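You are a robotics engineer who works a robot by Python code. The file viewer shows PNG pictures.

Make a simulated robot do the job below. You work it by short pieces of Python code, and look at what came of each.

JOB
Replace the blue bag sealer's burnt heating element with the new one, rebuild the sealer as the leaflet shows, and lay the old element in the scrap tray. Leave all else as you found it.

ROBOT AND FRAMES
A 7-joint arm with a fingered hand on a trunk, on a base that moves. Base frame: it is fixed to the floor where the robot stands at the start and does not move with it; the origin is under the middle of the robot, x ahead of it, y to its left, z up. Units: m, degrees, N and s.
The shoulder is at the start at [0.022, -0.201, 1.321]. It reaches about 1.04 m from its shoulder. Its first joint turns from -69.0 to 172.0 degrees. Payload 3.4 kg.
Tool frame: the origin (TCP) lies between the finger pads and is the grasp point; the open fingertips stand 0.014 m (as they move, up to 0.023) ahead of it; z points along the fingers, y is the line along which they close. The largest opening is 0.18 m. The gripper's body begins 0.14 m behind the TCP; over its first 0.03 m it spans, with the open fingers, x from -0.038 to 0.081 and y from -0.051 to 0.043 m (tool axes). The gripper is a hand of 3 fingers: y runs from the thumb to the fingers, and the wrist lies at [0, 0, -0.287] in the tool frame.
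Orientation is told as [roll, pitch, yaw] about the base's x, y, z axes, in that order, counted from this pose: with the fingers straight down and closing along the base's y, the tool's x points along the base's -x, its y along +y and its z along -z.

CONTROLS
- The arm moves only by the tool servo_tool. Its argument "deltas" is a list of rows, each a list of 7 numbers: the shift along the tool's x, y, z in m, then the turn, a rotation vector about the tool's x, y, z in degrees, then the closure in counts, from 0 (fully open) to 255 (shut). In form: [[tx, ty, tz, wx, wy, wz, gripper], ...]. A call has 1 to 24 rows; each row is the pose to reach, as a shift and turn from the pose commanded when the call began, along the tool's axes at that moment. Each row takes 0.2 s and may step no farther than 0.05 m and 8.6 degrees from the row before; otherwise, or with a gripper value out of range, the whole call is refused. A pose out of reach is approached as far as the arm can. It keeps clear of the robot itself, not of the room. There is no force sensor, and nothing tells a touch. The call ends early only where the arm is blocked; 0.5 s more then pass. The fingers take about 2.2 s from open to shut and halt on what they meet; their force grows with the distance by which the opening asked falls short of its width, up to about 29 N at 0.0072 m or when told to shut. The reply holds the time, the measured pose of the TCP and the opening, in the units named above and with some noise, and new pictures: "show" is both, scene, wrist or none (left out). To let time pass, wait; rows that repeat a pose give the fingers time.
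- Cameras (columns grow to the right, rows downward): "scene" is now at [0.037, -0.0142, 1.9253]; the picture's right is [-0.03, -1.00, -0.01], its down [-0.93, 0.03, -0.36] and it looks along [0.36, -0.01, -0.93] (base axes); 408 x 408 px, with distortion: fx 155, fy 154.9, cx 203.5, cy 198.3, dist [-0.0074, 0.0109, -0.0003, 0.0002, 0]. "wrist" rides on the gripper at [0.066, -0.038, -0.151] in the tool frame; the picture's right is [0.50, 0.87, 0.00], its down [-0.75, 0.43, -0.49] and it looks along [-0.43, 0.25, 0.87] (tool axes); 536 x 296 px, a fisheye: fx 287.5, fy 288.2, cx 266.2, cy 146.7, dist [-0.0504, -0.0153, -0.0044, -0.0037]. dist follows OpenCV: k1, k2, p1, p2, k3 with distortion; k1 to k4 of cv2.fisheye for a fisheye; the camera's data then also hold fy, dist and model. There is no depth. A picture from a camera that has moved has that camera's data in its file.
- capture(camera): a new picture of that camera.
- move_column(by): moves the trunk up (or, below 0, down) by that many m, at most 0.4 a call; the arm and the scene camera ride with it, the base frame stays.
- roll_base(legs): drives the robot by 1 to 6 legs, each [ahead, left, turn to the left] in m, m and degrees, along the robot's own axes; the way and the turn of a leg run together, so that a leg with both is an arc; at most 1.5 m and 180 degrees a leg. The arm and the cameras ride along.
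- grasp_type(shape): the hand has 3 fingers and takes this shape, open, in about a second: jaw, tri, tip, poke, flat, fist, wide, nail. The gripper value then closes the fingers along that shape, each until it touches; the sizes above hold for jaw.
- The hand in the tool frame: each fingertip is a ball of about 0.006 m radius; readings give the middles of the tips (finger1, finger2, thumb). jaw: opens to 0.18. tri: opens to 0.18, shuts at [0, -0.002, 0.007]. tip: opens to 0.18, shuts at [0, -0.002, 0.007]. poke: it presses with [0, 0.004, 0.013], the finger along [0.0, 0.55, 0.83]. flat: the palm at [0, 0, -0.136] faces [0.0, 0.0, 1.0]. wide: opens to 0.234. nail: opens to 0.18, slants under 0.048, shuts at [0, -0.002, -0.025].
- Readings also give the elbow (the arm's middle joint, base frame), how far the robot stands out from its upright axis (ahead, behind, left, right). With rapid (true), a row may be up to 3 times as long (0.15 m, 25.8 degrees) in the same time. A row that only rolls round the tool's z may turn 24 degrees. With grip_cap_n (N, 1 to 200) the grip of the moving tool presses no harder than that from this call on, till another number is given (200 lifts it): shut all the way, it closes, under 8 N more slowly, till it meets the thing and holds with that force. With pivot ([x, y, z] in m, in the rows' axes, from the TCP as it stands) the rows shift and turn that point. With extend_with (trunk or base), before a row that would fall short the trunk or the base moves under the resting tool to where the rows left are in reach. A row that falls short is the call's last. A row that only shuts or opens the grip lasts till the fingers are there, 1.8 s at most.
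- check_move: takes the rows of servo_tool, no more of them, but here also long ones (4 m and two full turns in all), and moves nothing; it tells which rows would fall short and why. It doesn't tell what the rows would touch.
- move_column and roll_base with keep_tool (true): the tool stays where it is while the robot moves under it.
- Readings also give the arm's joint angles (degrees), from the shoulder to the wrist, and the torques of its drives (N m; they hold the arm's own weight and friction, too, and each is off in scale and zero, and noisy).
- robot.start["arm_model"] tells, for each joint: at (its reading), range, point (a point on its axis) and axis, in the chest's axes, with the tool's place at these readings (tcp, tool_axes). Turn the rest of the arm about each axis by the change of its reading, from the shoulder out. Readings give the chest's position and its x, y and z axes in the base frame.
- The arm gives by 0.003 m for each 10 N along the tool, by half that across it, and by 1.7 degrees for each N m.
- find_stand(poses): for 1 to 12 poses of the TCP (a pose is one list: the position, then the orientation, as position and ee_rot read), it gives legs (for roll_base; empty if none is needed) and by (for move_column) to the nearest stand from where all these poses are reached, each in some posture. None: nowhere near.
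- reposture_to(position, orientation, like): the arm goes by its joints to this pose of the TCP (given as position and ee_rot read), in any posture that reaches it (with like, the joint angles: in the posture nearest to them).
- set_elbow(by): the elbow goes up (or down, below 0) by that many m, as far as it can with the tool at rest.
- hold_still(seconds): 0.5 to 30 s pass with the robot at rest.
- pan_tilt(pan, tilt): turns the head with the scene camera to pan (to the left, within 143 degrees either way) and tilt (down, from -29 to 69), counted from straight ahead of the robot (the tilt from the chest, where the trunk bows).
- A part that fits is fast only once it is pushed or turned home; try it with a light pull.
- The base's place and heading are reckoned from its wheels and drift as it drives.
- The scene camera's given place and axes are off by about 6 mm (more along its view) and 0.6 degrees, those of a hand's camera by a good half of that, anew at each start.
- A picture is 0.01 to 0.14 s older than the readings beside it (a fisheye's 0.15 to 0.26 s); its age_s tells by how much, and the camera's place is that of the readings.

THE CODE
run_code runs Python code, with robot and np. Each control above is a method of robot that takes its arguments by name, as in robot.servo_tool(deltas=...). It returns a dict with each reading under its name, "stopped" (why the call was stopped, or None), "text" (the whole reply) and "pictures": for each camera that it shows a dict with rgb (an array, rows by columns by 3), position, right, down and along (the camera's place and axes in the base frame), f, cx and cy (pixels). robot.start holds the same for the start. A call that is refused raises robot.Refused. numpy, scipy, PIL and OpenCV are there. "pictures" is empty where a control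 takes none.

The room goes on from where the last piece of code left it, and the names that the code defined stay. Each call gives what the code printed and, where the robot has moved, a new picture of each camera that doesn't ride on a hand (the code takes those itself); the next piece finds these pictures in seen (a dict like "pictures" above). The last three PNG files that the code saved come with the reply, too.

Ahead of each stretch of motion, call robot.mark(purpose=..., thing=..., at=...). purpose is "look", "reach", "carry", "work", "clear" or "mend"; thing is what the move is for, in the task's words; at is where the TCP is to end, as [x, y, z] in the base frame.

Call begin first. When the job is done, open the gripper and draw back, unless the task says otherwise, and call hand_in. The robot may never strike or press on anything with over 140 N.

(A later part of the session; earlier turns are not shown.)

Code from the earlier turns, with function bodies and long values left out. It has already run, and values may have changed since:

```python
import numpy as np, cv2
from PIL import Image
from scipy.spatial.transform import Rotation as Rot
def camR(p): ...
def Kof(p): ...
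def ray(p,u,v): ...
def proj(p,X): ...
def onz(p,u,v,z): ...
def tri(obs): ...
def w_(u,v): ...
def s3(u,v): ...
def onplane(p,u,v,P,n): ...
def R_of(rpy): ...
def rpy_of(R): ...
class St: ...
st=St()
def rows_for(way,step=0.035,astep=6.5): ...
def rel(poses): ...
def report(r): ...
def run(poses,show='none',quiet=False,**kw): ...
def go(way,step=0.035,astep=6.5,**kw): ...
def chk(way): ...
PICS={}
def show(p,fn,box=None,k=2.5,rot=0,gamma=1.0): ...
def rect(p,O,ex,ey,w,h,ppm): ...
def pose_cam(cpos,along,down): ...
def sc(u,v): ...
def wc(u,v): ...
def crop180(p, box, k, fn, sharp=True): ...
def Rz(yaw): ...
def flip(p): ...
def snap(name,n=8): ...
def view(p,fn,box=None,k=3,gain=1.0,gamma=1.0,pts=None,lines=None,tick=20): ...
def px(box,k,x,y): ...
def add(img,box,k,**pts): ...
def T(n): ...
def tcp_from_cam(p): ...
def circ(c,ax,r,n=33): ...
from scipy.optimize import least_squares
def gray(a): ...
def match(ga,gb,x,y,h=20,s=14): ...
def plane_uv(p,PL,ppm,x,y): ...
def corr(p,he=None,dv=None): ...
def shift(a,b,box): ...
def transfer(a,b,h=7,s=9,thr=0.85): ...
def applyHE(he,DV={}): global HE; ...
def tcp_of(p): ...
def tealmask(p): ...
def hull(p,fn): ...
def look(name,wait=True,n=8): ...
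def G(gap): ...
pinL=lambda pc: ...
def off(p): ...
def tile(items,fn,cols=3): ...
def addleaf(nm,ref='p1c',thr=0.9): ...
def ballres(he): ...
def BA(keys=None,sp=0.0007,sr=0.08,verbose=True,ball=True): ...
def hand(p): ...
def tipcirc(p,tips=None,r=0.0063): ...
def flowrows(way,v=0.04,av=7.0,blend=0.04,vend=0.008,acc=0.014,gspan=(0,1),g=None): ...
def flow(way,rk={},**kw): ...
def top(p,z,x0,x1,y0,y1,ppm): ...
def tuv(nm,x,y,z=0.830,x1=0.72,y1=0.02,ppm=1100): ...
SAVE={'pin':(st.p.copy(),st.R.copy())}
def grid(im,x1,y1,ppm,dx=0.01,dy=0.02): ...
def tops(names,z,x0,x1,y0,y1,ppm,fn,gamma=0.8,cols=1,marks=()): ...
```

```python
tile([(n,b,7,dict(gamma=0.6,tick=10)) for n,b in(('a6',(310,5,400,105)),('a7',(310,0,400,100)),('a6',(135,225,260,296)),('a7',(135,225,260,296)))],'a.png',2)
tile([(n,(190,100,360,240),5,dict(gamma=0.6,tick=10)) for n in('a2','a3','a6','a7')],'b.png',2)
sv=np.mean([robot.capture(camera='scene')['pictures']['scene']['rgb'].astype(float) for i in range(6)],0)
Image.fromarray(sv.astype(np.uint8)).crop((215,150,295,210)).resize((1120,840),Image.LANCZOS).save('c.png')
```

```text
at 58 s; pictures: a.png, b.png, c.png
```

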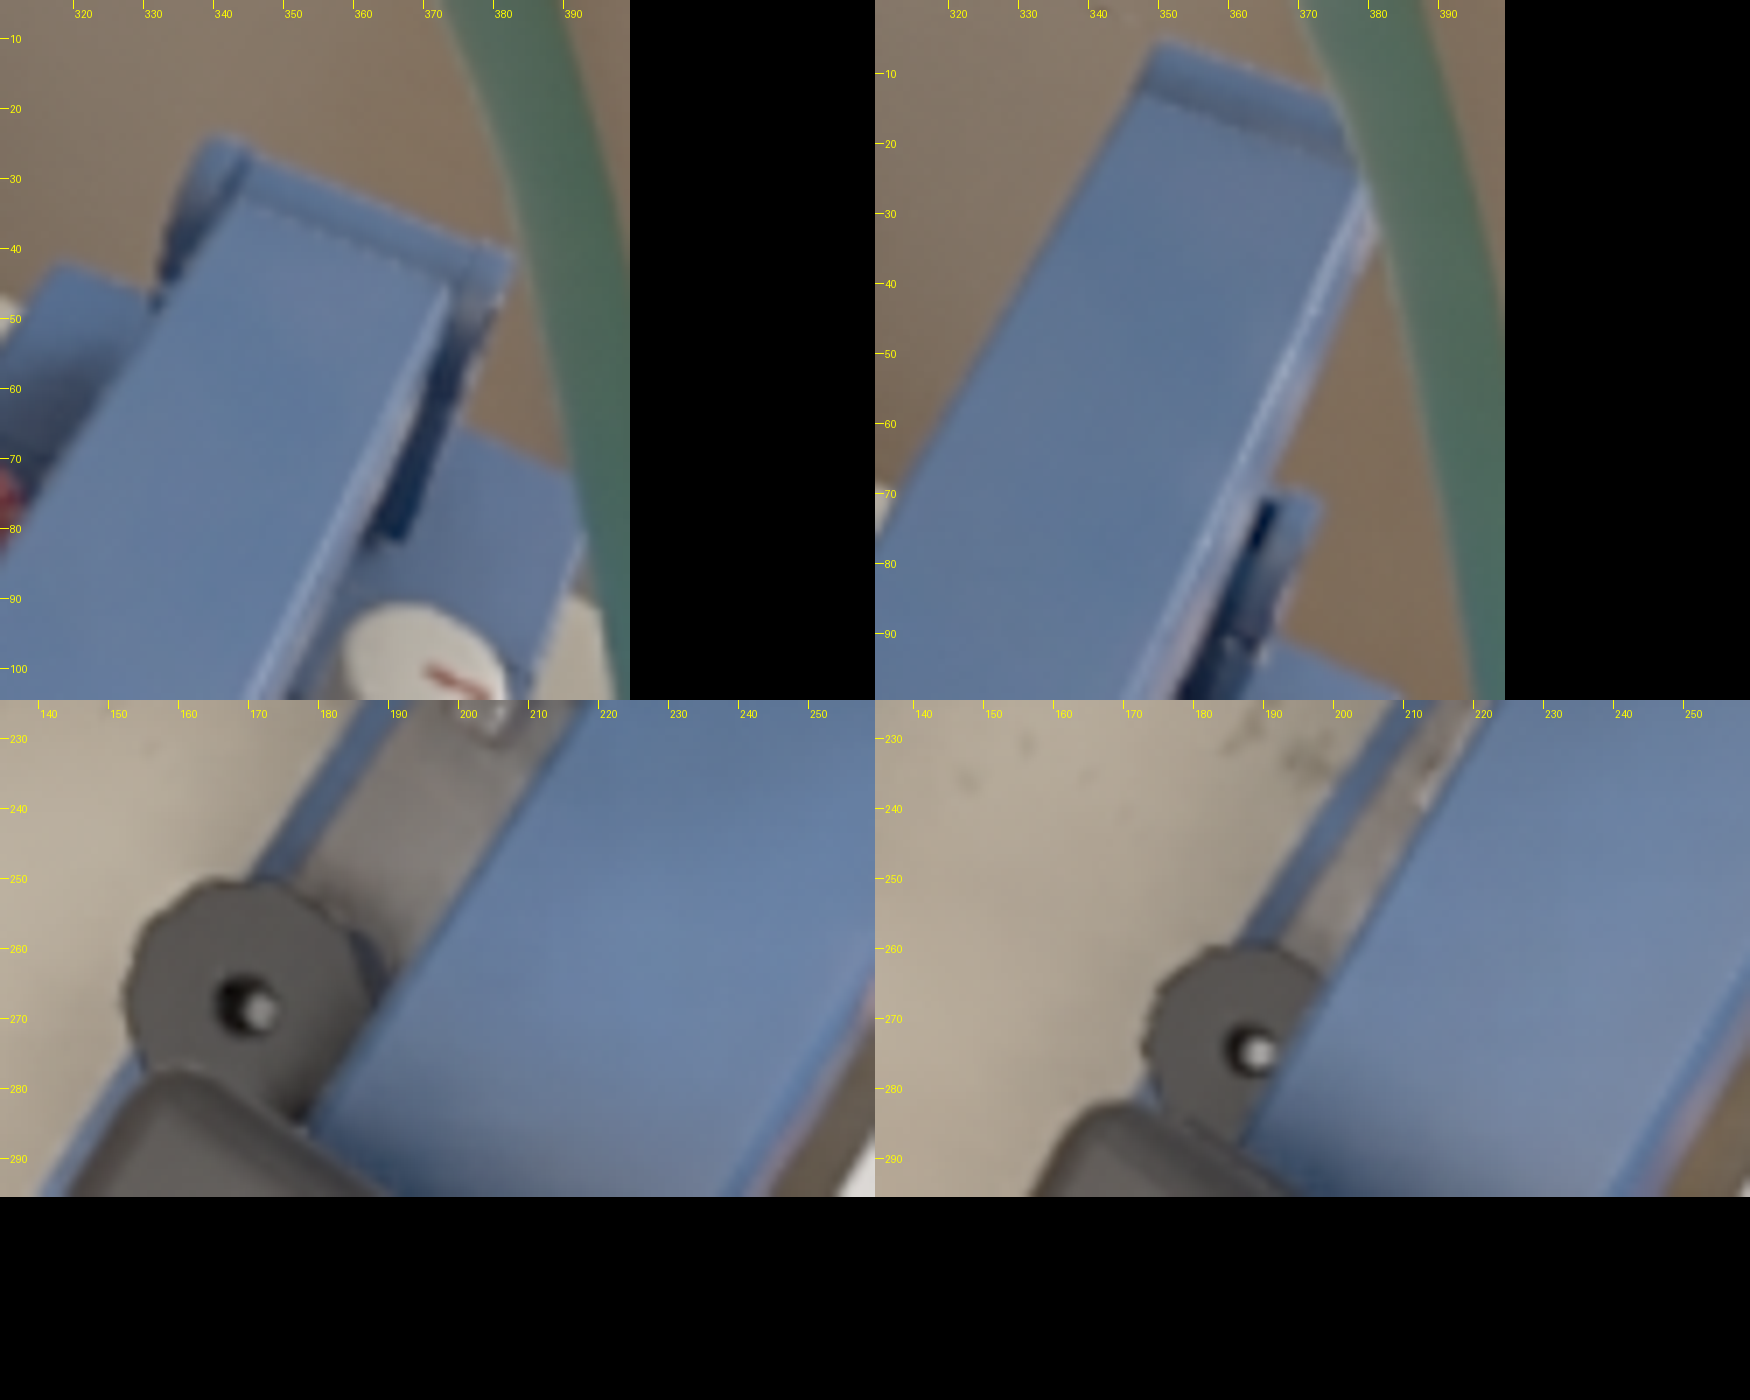

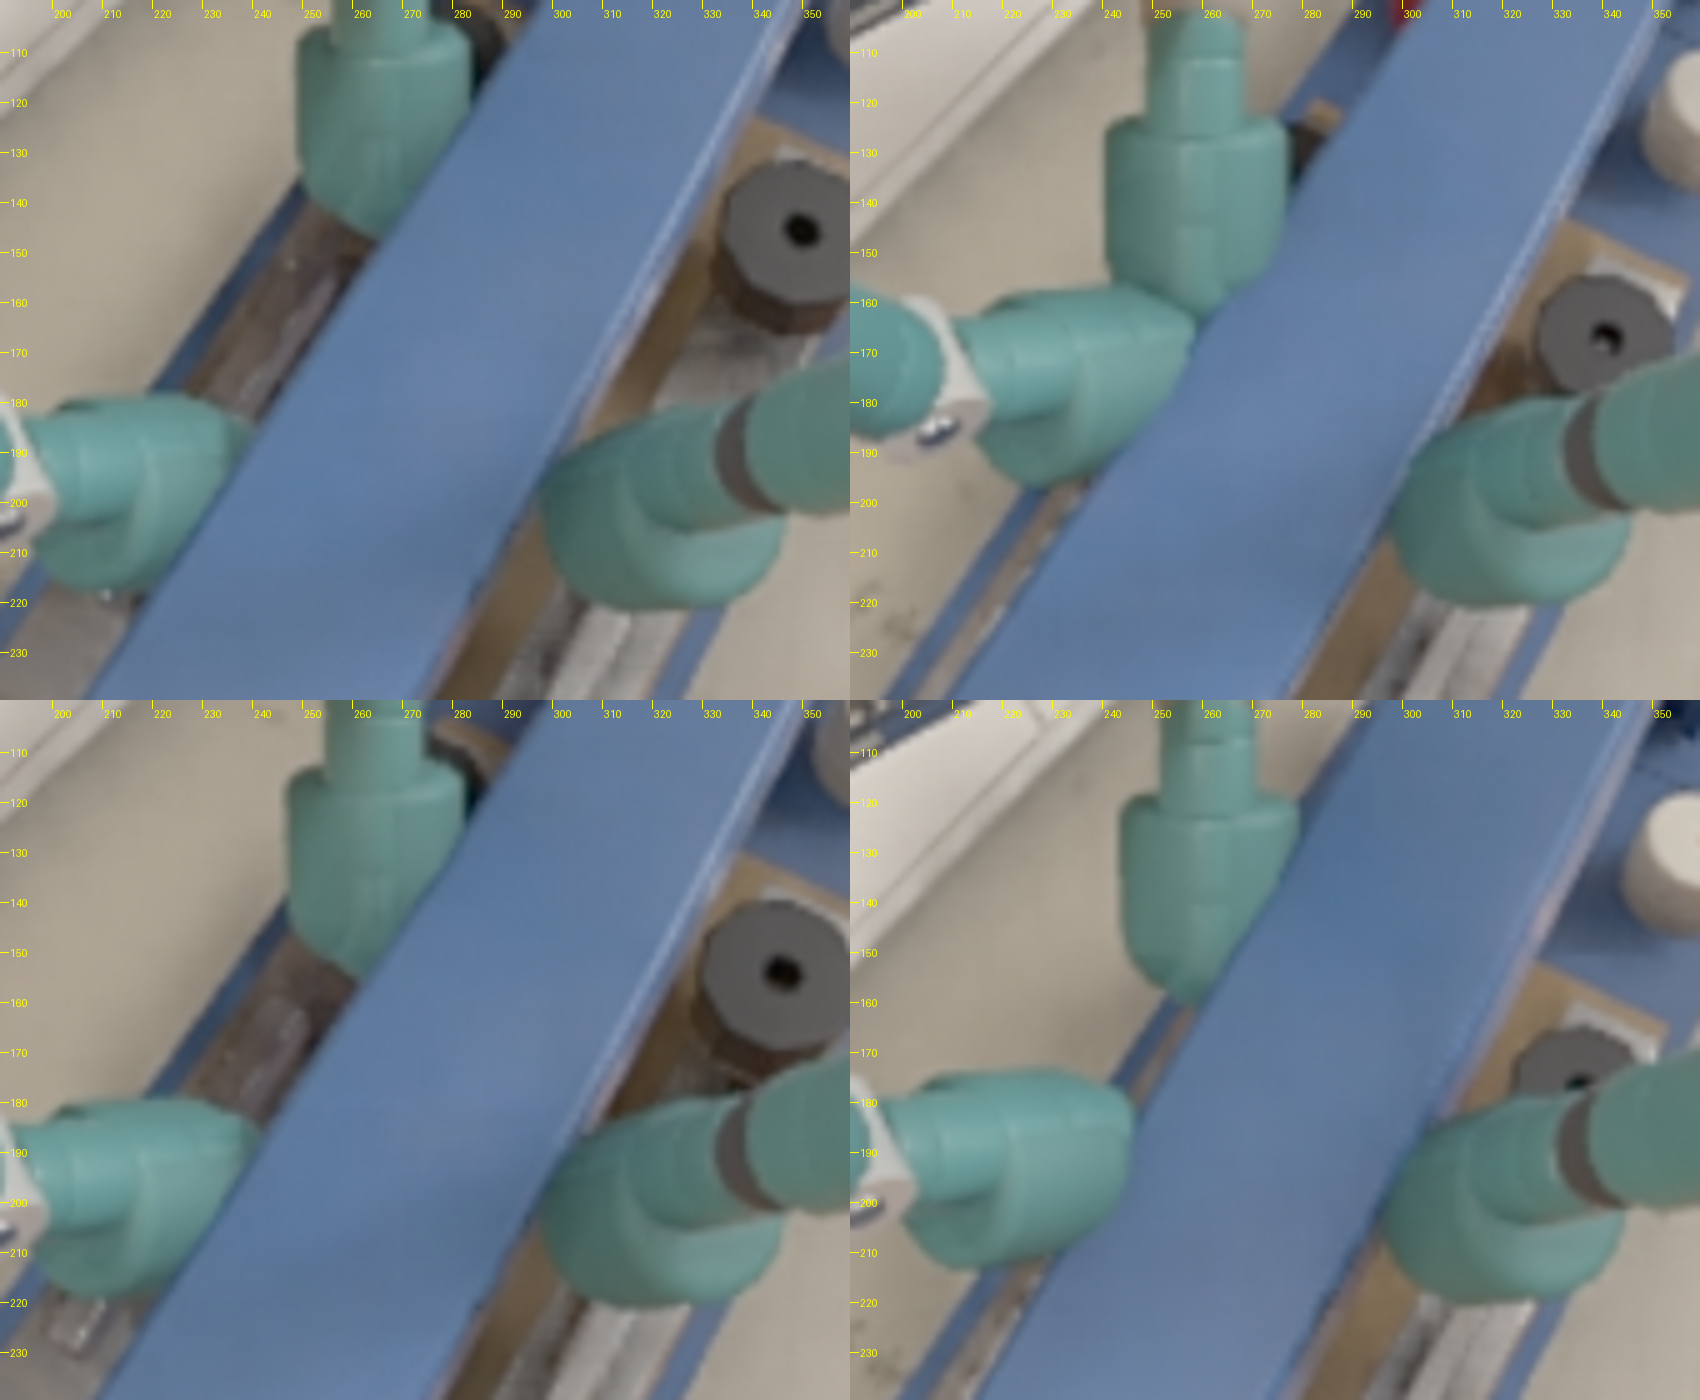

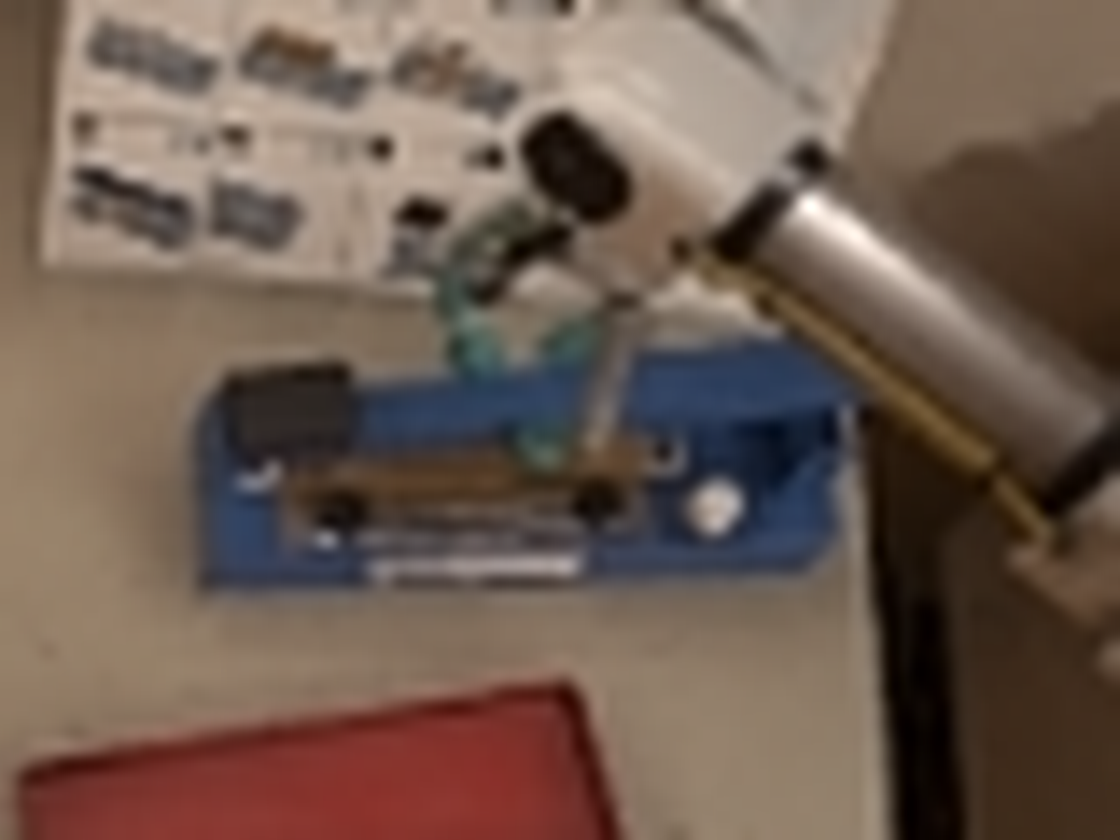

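```python
p6,p7=PICS['a6'],PICS['a7']
AP=np.array([onz(p6,*px((310,5),7,235,191),.928),onz(p6,*px((310,5),7,449,284),.928),onz(p6,*px((135,225),7,175,368),.946),onz(p6,*px((135,225),7,305,435),.928)]);print(AP)
uv7=np.array([px((310,0),7,262,88),px((310,0),7,490,178),px((135,225),7,242,402),px((135,225),7,365,445)])
FE=np.array([onz(p6,*px((135,225),7,*q),.928) for q in((872,255),(720,494))]);print(FE)
fe7=[px((135,225),7,*q) for q in((872,262),(728,494))]
C0=np.array([0.5435,-0.351,0.918])
def mv(v,X,C=C0): return Rot.from_rotvec(v[3:]).apply(np.array(X)-C)+C+v[:3]
def linedist(p,uv,A,B):
    d=ray(p,*uv);n=np.cross(d,B-A);n/=np.linalg.norm(n);return (A-p['position'])@n
def res(v):
    L=mv(v,[FE.mean(0),AP[1]])
    return np.concatenate([(proj(p7,mv(v,AP))-uv7).ravel(),[linedist(p7,q,*L)*1500 for q in fe7],v[4:5]*10])
s=least_squares(res,[0,0,.04,0,0,0],x_scale=1e-3);print(s.x[:3],np.degrees(s.x[3:]),s.fun)
print('hub',mv(s.x,[[0.5435,-0.51,0.918]]),'tip under',mv(s.x,[[0.5435,-0.207,0.909]]))
```

```text
[[ 0.5594 -0.5051  0.928 ]
 [ 0.5288 -0.5039  0.928 ]
 [ 0.564  -0.2669  0.946 ]
 [ 0.5585 -0.266   0.928 ]]
[[ 0.5285 -0.3032  0.928 ]
 [ 0.5287 -0.2806  0.928 ]]
[ 0.0001 -0.001   0.0364] [-11.4194   2.1179  -0.4329] [-0.3934 -0.0785  0.3082  0.2757 -0.9503  0.7905  0.7318 -1.169  -0.0351
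  0.4228  0.3696]
hub [[ 0.543  -0.5078  0.9859]] tip under [[ 0.5438 -0.2126  0.9171]]
at 58 s; pictures: none, as the robot has not moved
```

```python
robot.mark(purpose='mend',thing='sealer arm',at=[0.553,-0.338,0.920])
H=SAVE['arm_home'][0]
r=go([(H+[0,0,0.028],None,None,0.006),(H+[0.0003,0,0.004],None,None,0.004)])
p=look('a8');view('a8','a.png',gamma=0.8)
```

```text
t 60.0 pos [0.5516, -0.3496, 0.9433] rot [-0.3, -0.1, -89.9] gap 0.0391 stopped None | err mm [-1.7  1.4 13.7] elbow [0.228, -0.5156, 1.2321] q [64.9, 59.3, -70.1, 104.7, 77.1, -91.3, 43.0]
a8 tcp(cam) [ 0.5509 -0.3511  0.9426] [ -0.61  -0.05 -89.81] cmd [ 0.5533 -0.351   0.9296] read [0.5515, -0.3495, 0.9431] gap 0.0369 tips [[0.0209, 0.013, 0.0076], [-0.0224, 0.0126, 0.0068], [0.0006, -0.0264, 0.0077]]
at 61 s; pictures: scene, a.png
```

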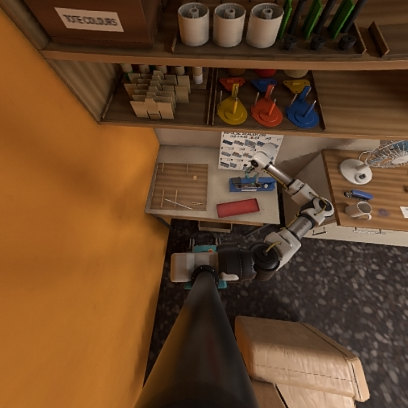

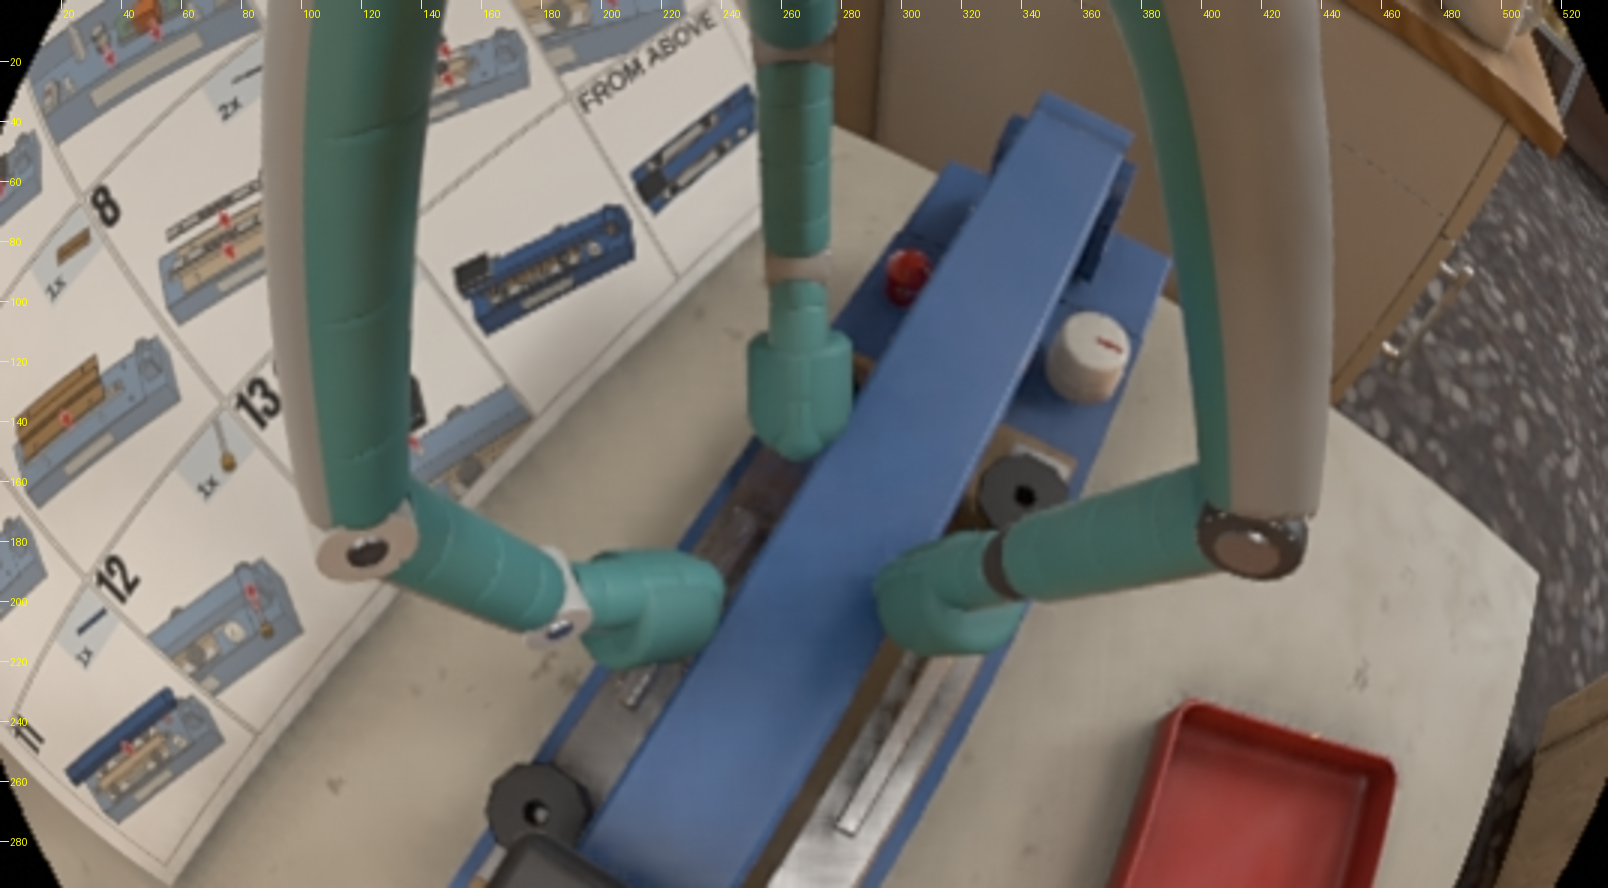

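```python
print(st.last['joint torques'])
r=go([(st.p+[0,0,0.020],None,None,0.01),(st.p+[0,0.005,0.024],None,G(0.07),0.003)])
p=look('a9');view('a9','a.png',gamma=0.8)
view('a9','b.png',(300,20,400,130),9,gamma=0.6,tick=10)
```

```text
[7.75, 3.1, 1.57, -2.15, -0.25, 1.3, -0.06]
t 62.1 pos [0.554, -0.3455, 0.9549] rot [0.0, 0.1, -89.9] gap 0.0698 stopped None | err mm [0.7 0.5 1.3] elbow [0.2277, -0.5175, 1.2365] q [65.6, 59.5, -69.4, 106.4, 77.5, -92.5, 44.2]
a9 tcp(cam) [ 0.5534 -0.3485  0.9547] [ -0.07  -0.03 -89.88] cmd [ 0.5533 -0.346   0.9536] read [0.5539, -0.3453, 0.9549] gap 0.07 tips [[0.0353, 0.0207, 0.007], [-0.0366, 0.021, 0.0076], [0.0007, -0.0422, 0.0075]]
at 63 s; pictures: scene, a.png, b.png
```

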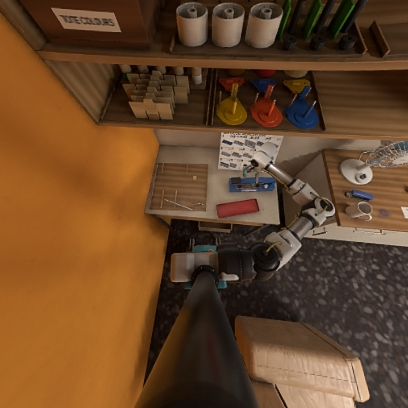

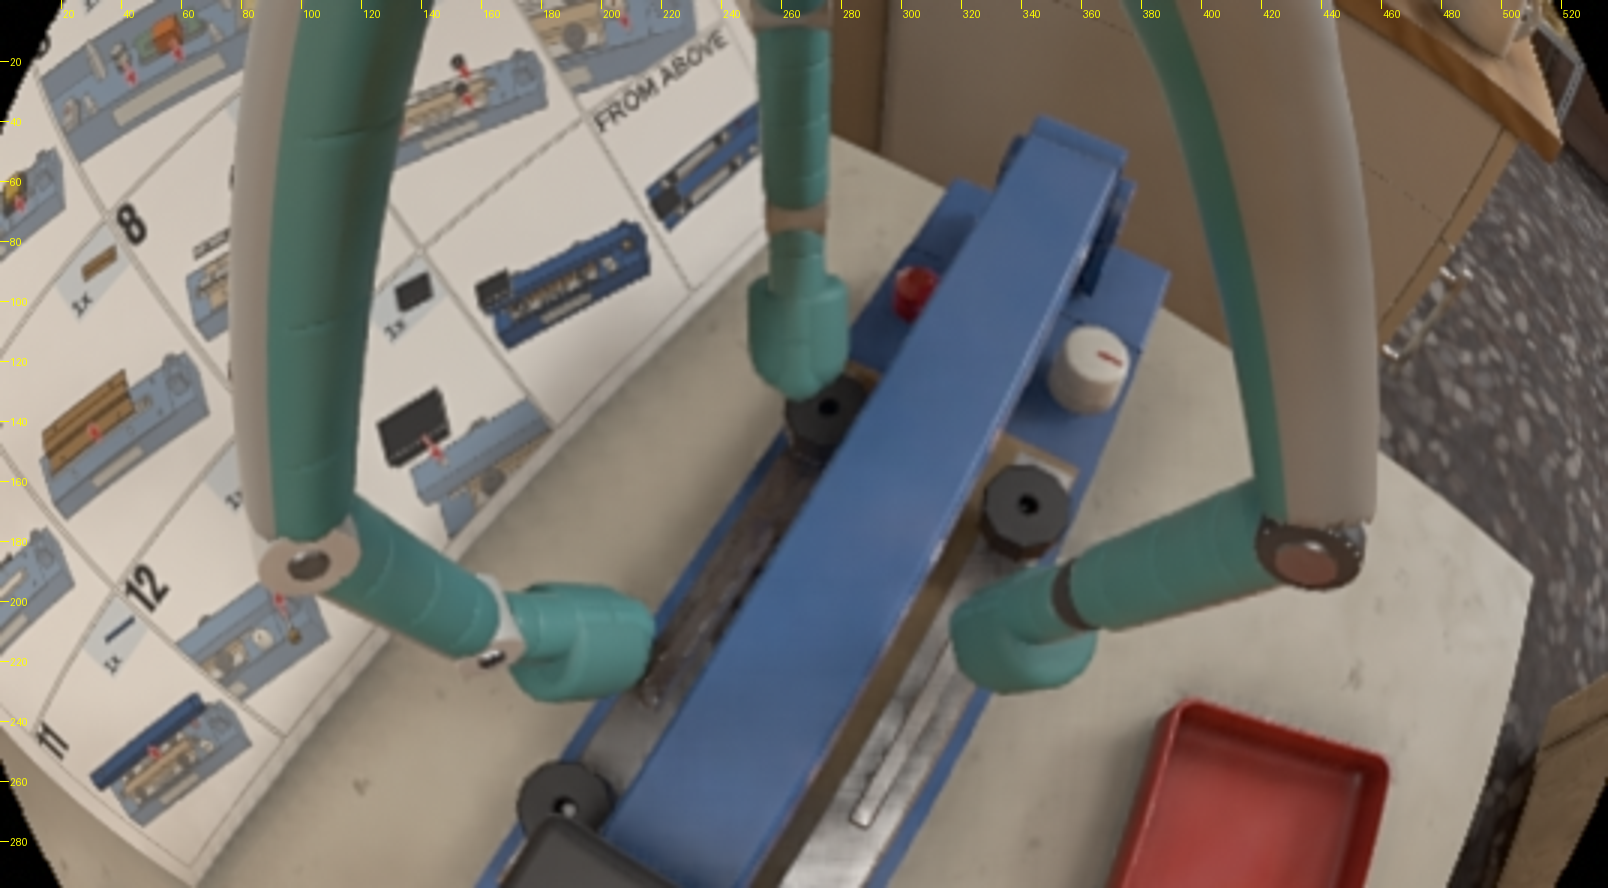

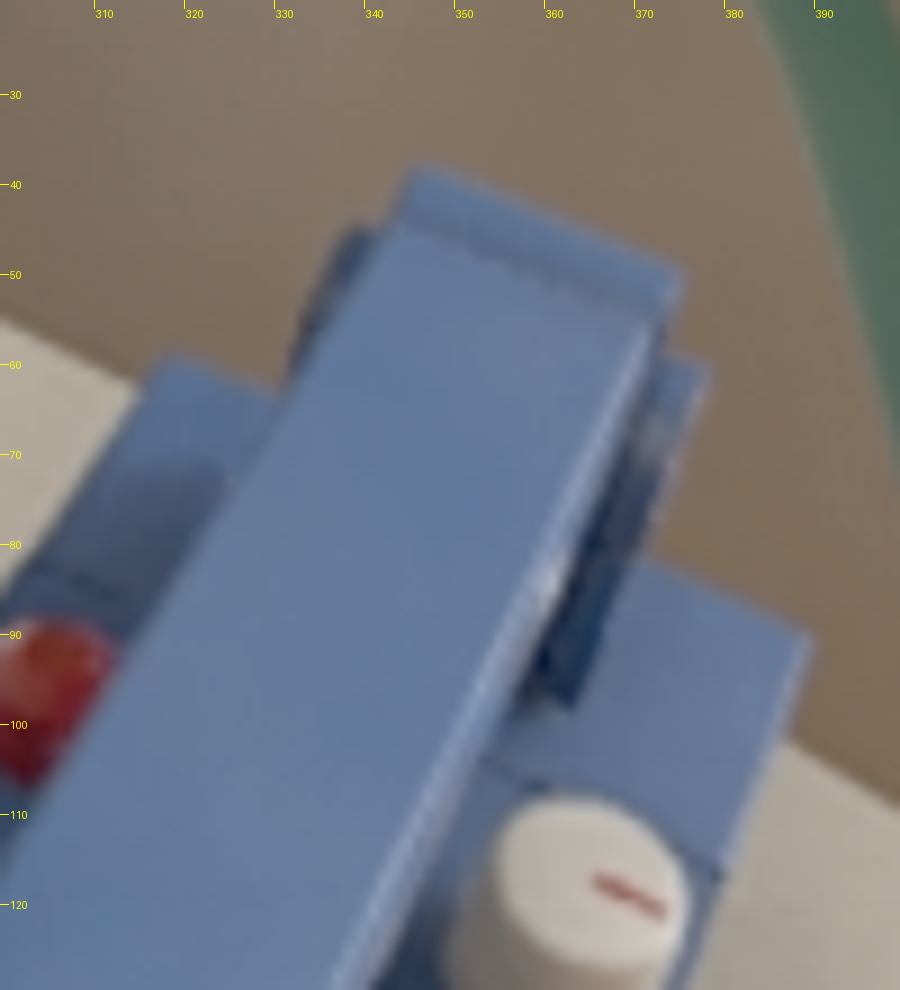

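```python
view('a9','a.png',(150,225,290,296),9,gamma=0.6,tick=10)
tops(['a1','a9'],0.9065,0.48,0.60,-0.55,-0.23,4000,'b.png')
```

```text
at 63 s; pictures: a.png, b.png
```

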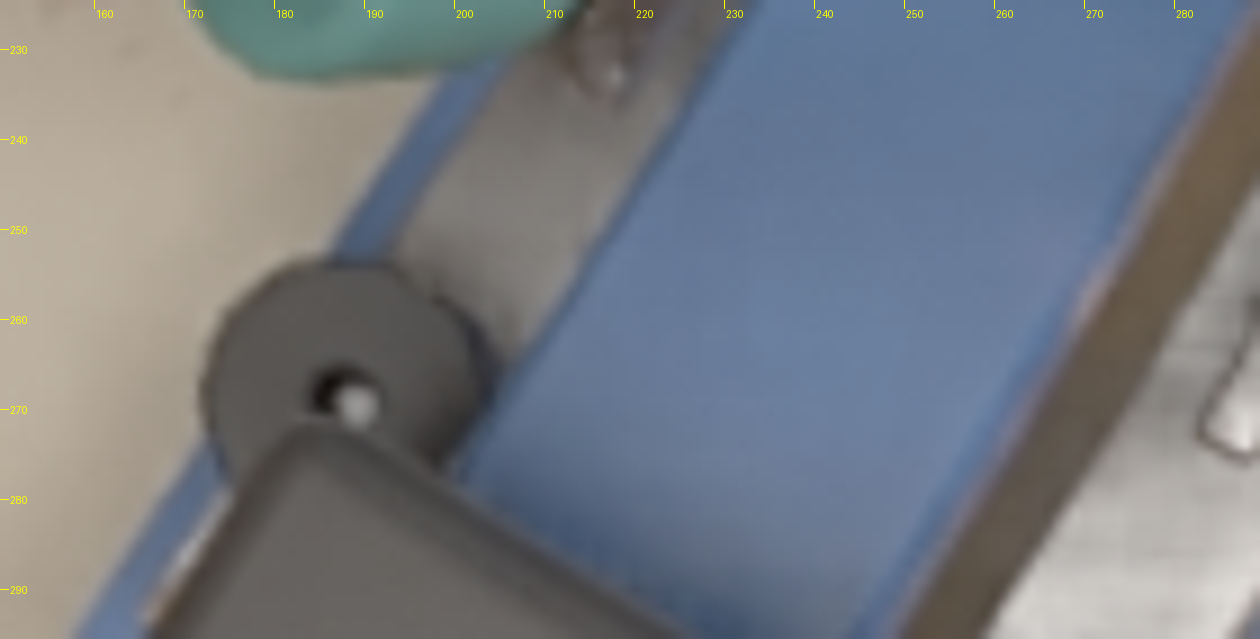

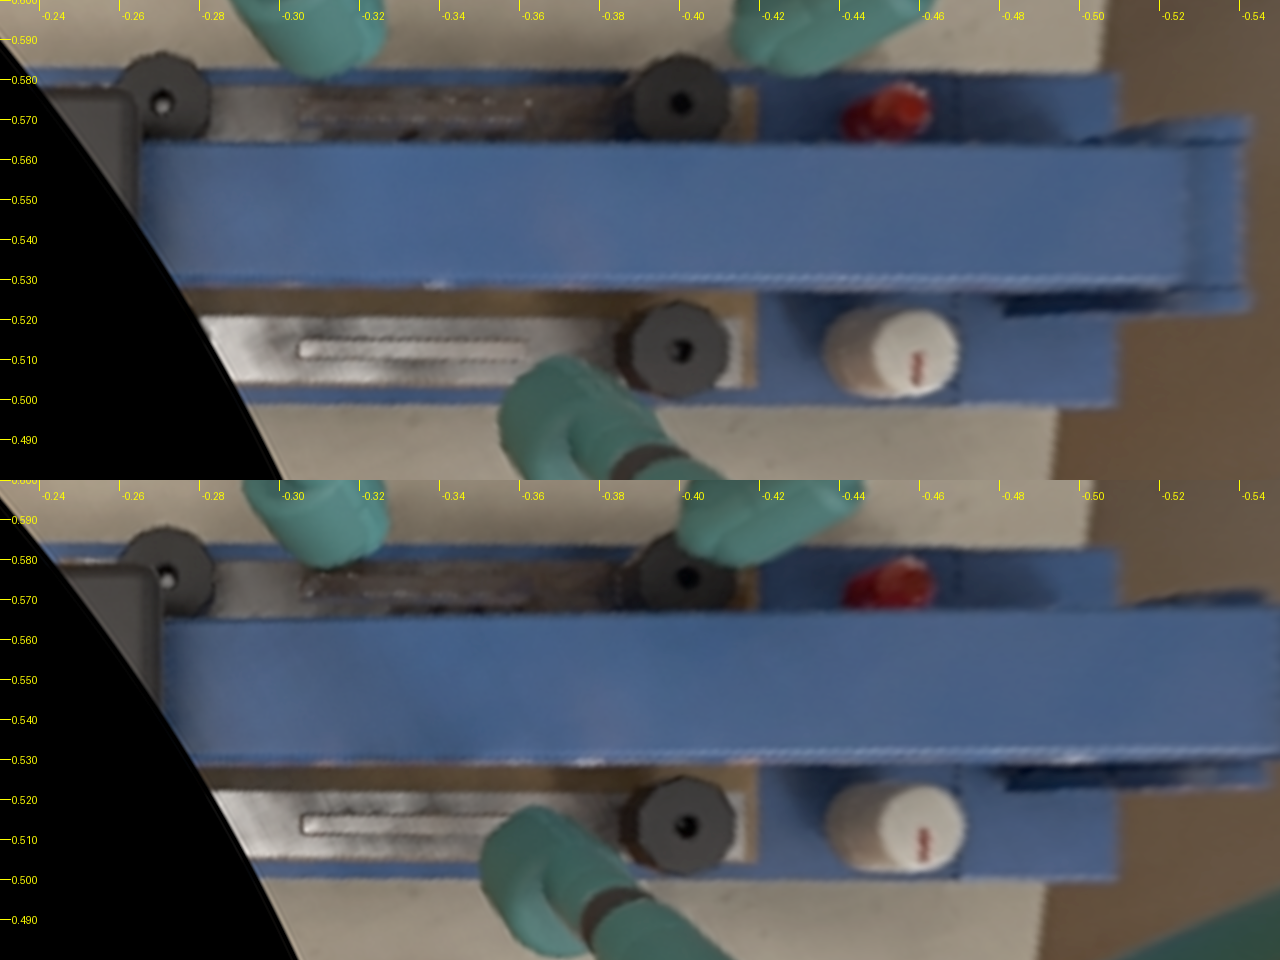

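```python
def fitarm(p,uv,fe,v0=[0,0,0,0,0,0]):
    def res(v):
        L=mv(v,[FE.mean(0),AP[1]])
        return np.concatenate([(proj(p,mv(v,AP))-np.array(uv)).ravel(),[linedist(p,q,*L)*1500 for q in fe],v[4:5]*20])
    s=least_squares(res,v0,x_scale=1e-3);print('arm shift',s.x[:3],'rot',np.degrees(s.x[3:]),'res',np.round(s.fun,1));return s.x
p=PICS['a9']
v=fitarm(p,[px((300,20),9,397,218),px((300,20),9,652,325),px((150,225),9,315,418),px((150,225),9,458,482)],[px((150,225),9,1130,200),px((150,225),9,880,610)])
tgt=mv(v,[[0.5440+0.010,-0.337,0.921]])[0];print(tgt)
o=st.p-hand(p)[0]
r=flow([(tgt+o,Rz(-89.8))],v=0.012,vend=0.004,acc=0.006,g=G(0.064))
r=go([(None,None,255)],grip_cap_n=200)
p=look('a10');view('a10','a.png',gamma=0.8)
```

```text
arm shift [ 0.     -0.0068  0.0057] rot [-1.4732  0.9276  0.173 ] res [-0.  -0.2  0.1  0.2  0.6 -0.5 -0.4  0.7 -0.3  0.1  0.3]
[ 0.554  -0.3437  0.9262]
t 63.8 pos [0.5542, -0.3406, 0.9252] rot [0.0, 0.1, -89.9] gap 0.0644 stopped None | err mm [0.2 0.7 0.1] elbow [0.229, -0.5136, 1.2244] q [63.2, 58.5, -70.4, 105.2, 75.2, -89.9, 44.2]
t 65.6 pos [0.5546, -0.3406, 0.9252] rot [0.0, 0.1, -89.9] gap 0.0387 stopped None | err mm [0.6 0.7 0.1] elbow [0.229, -0.5136, 1.2244] q [63.2, 58.5, -70.4, 105.2, 75.2, -89.8, 44.2]
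a10 tcp(cam) [ 0.554  -0.343   0.9255] [ -0.04   0.17 -89.86] cmd [ 0.554  -0.3413  0.9251] read [0.5546, -0.3402, 0.9252] gap 0.0378 tips [[0.0117, 0.0098, 0.0083], [-0.017, 0.01, 0.0073], [-0.0001, -0.0329, 0.0072]]
at 66 s; pictures: scene, a.png
```

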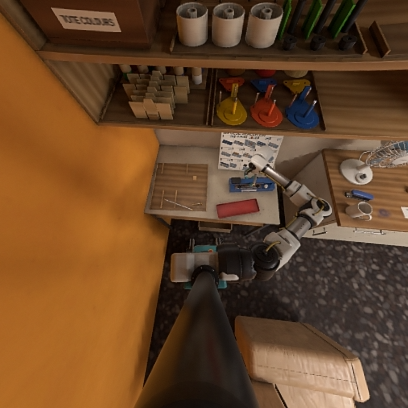

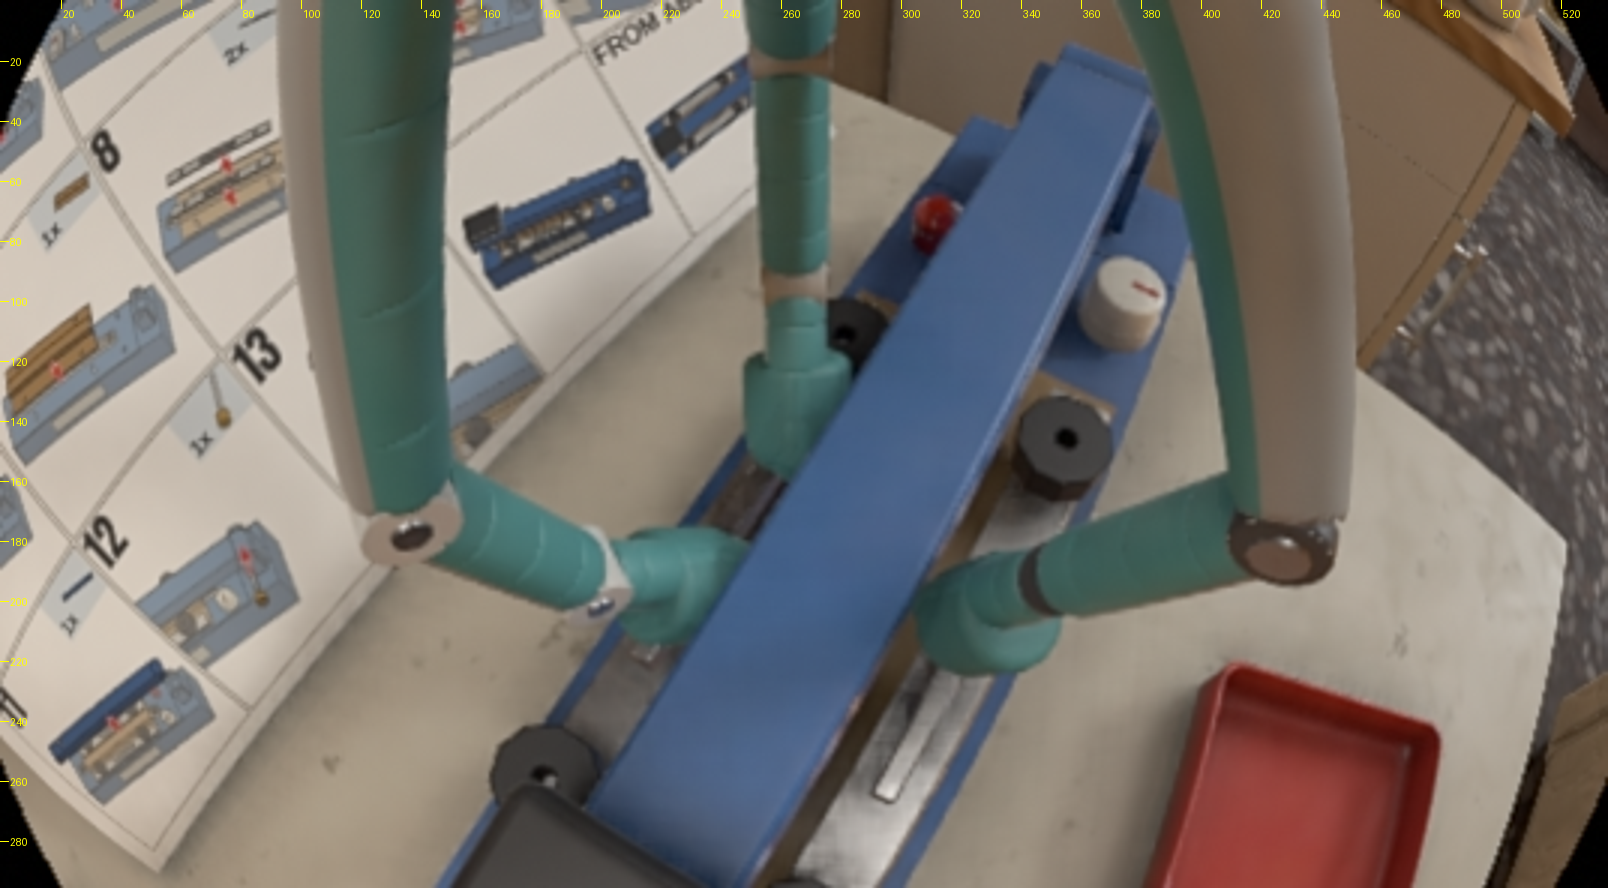

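```python
r=robot.hold_still(seconds=1.5);print(r['fingertips'],r['finger_gap'])
robot.mark(purpose='carry',thing='sealer arm',at=[0.578,0.16,0.86])
r=go([(st.p+[0,0,0.012],None,None,0.004)]);print(r['fingertips'])
p=look('a11');view('a11','a.png',gamma=0.8)
```

```text
[[0.0003, 0.0066, 0.0058], [-0.0059, 0.0076, 0.0039], [0.0007, -0.0312, 0.0062]] 0.0322
t 68.7 pos [0.5545, -0.3421, 0.9365] rot [0.0, 0.0, -89.8] gap 0.0322 stopped None | err mm [ 0.5 -0.8 -0.6] elbow [0.2313, -0.5149, 1.2329] q [65.2, 59.1, -71.3, 105.9, 76.5, -90.3, 44.5]
[[0.0003, 0.0066, 0.0058], [-0.0045, 0.0074, 0.0034], [0.0007, -0.0312, 0.0062]]
a11 tcp(cam) [ 0.5552 -0.3424  0.9353] [ -0.04   0.05 -89.92] cmd [ 0.554  -0.3413  0.9371] read [0.5548, -0.342, 0.9367] gap 0.0322 tips [[0.0003, 0.0066, 0.0058], [-0.0045, 0.0074, 0.0034], [0.0004, -0.0317, 0.0058]]
at 69 s; pictures: scene, a.png
```

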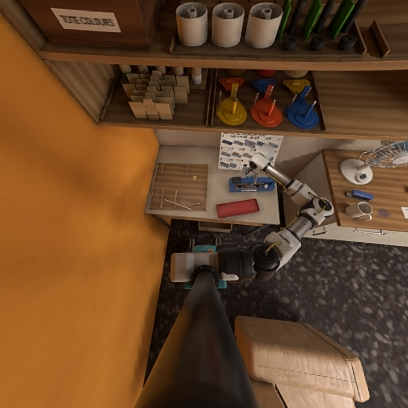

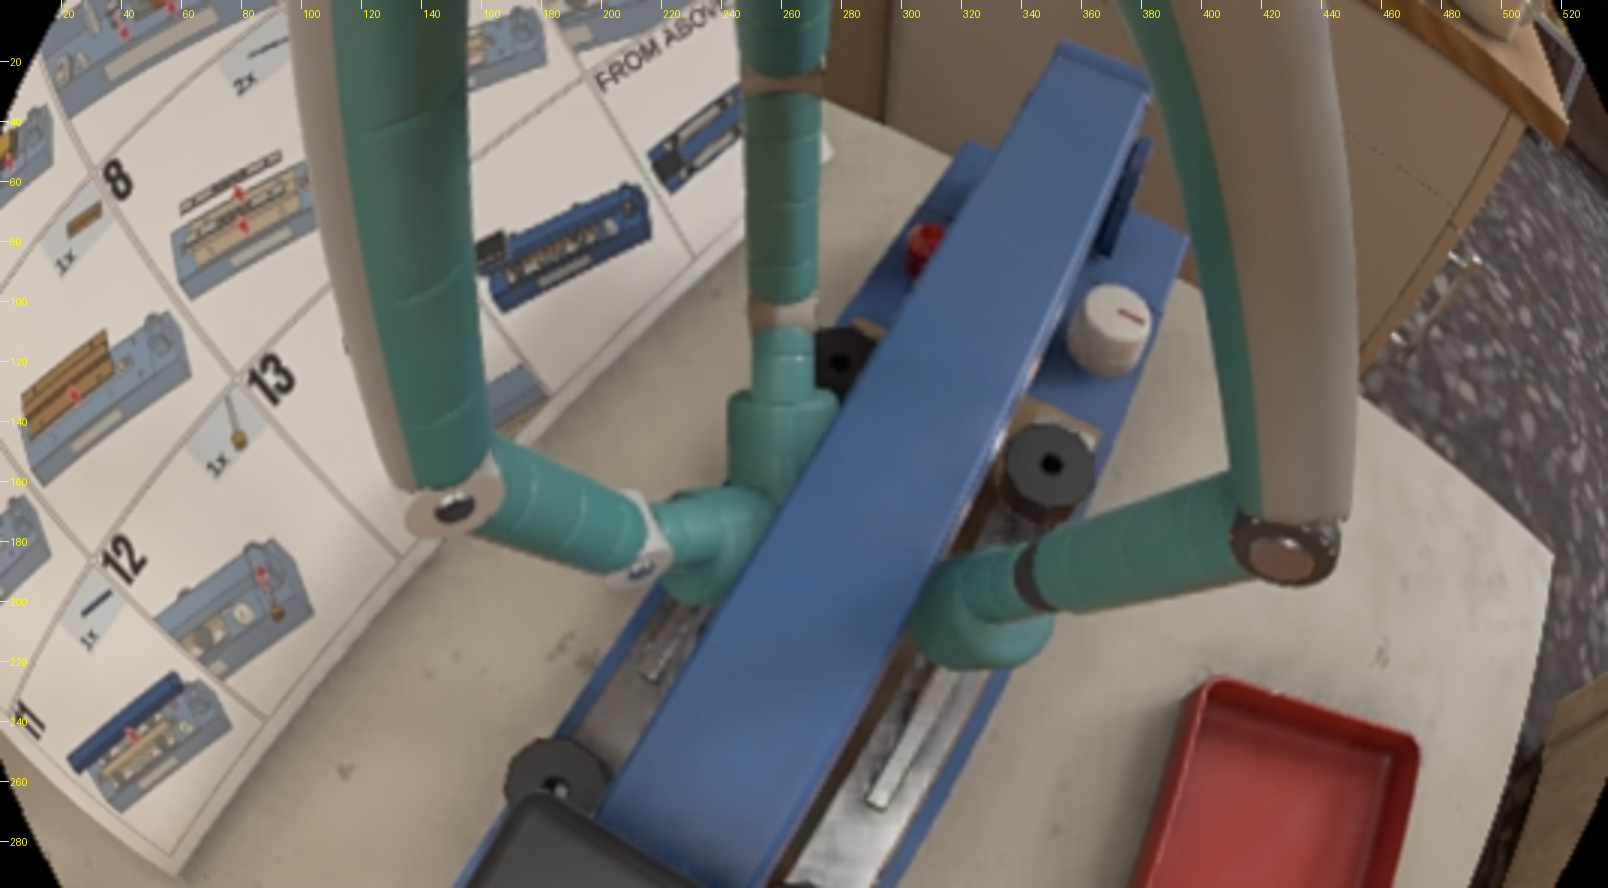

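```python
r=go([(st.p+[0,0,0.03],None,None,0.01)]);print(r['fingertips'])
p=look('a12');view('a12','a.png',gamma=0.8)
print(shift(PICS['a11'],p,(345,8,380,40)),shift(PICS['a11'],p,(170,268,240,296)))
```

```text
t 70.5 pos [0.5558, -0.3401, 0.968] rot [-0.1, 0.0, -89.9] gap 0.0331 stopped None | err mm [1.8 1.2 0.9] elbow [0.2308, -0.5176, 1.2461] q [67.4, 59.3, -69.7, 106.9, 78.6, -93.6, 45.1]
[[0.0029, 0.0053, 0.0073], [-0.0036, 0.0061, 0.0027], [0.0004, -0.033, 0.0052]]
a12 tcp(cam) [ 0.5546 -0.3423  0.9678] [  0.1   -0.02 -90.03] cmd [ 0.554  -0.3413  0.9671] read [0.556, -0.3401, 0.9681] gap 0.0331 tips [[0.0029, 0.0053, 0.0073], [-0.0036, 0.0061, 0.0027], [0.0004, -0.033, 0.0052]]
(array([-4.7129, -2.635 ], dtype=float32), 0.9566903720080376) (array([6.2514, 6.1912], dtype=float32), 0.9421179051175134)
at 71 s; pictures: scene, a.png
```

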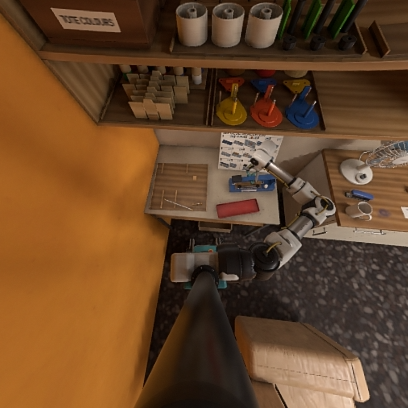

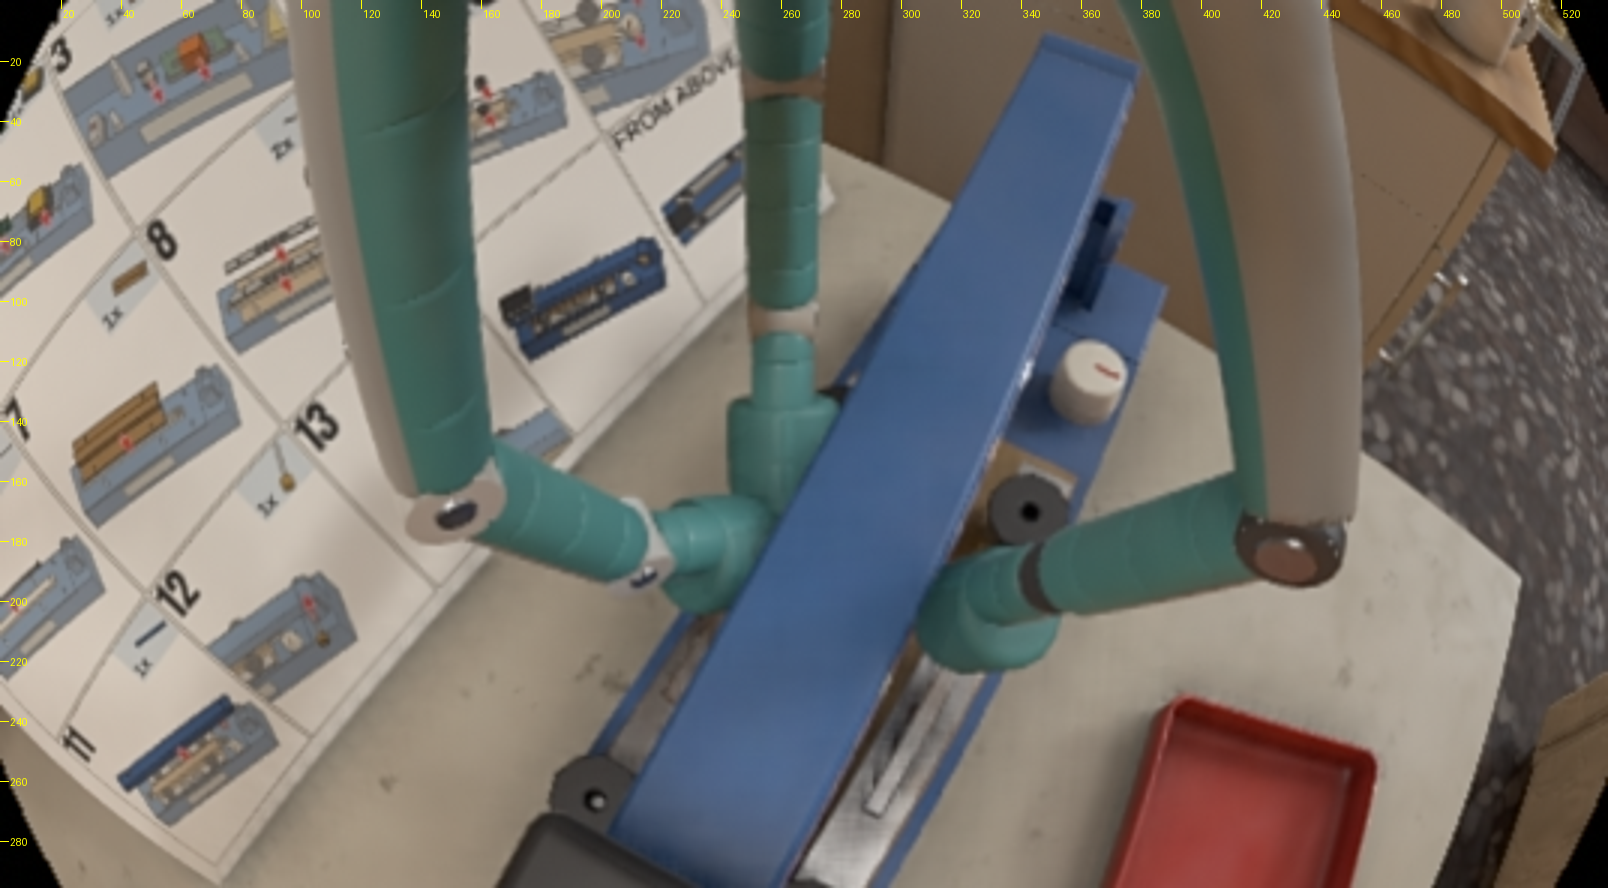

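```python
tile([('a12',(320,0,400,70),9,dict(gamma=0.6,tick=10)),('a12',(155,230,295,296),9,dict(gamma=0.6,tick=10))],'a.png',1)
```

```text
at 71 s; pictures: a.png
```

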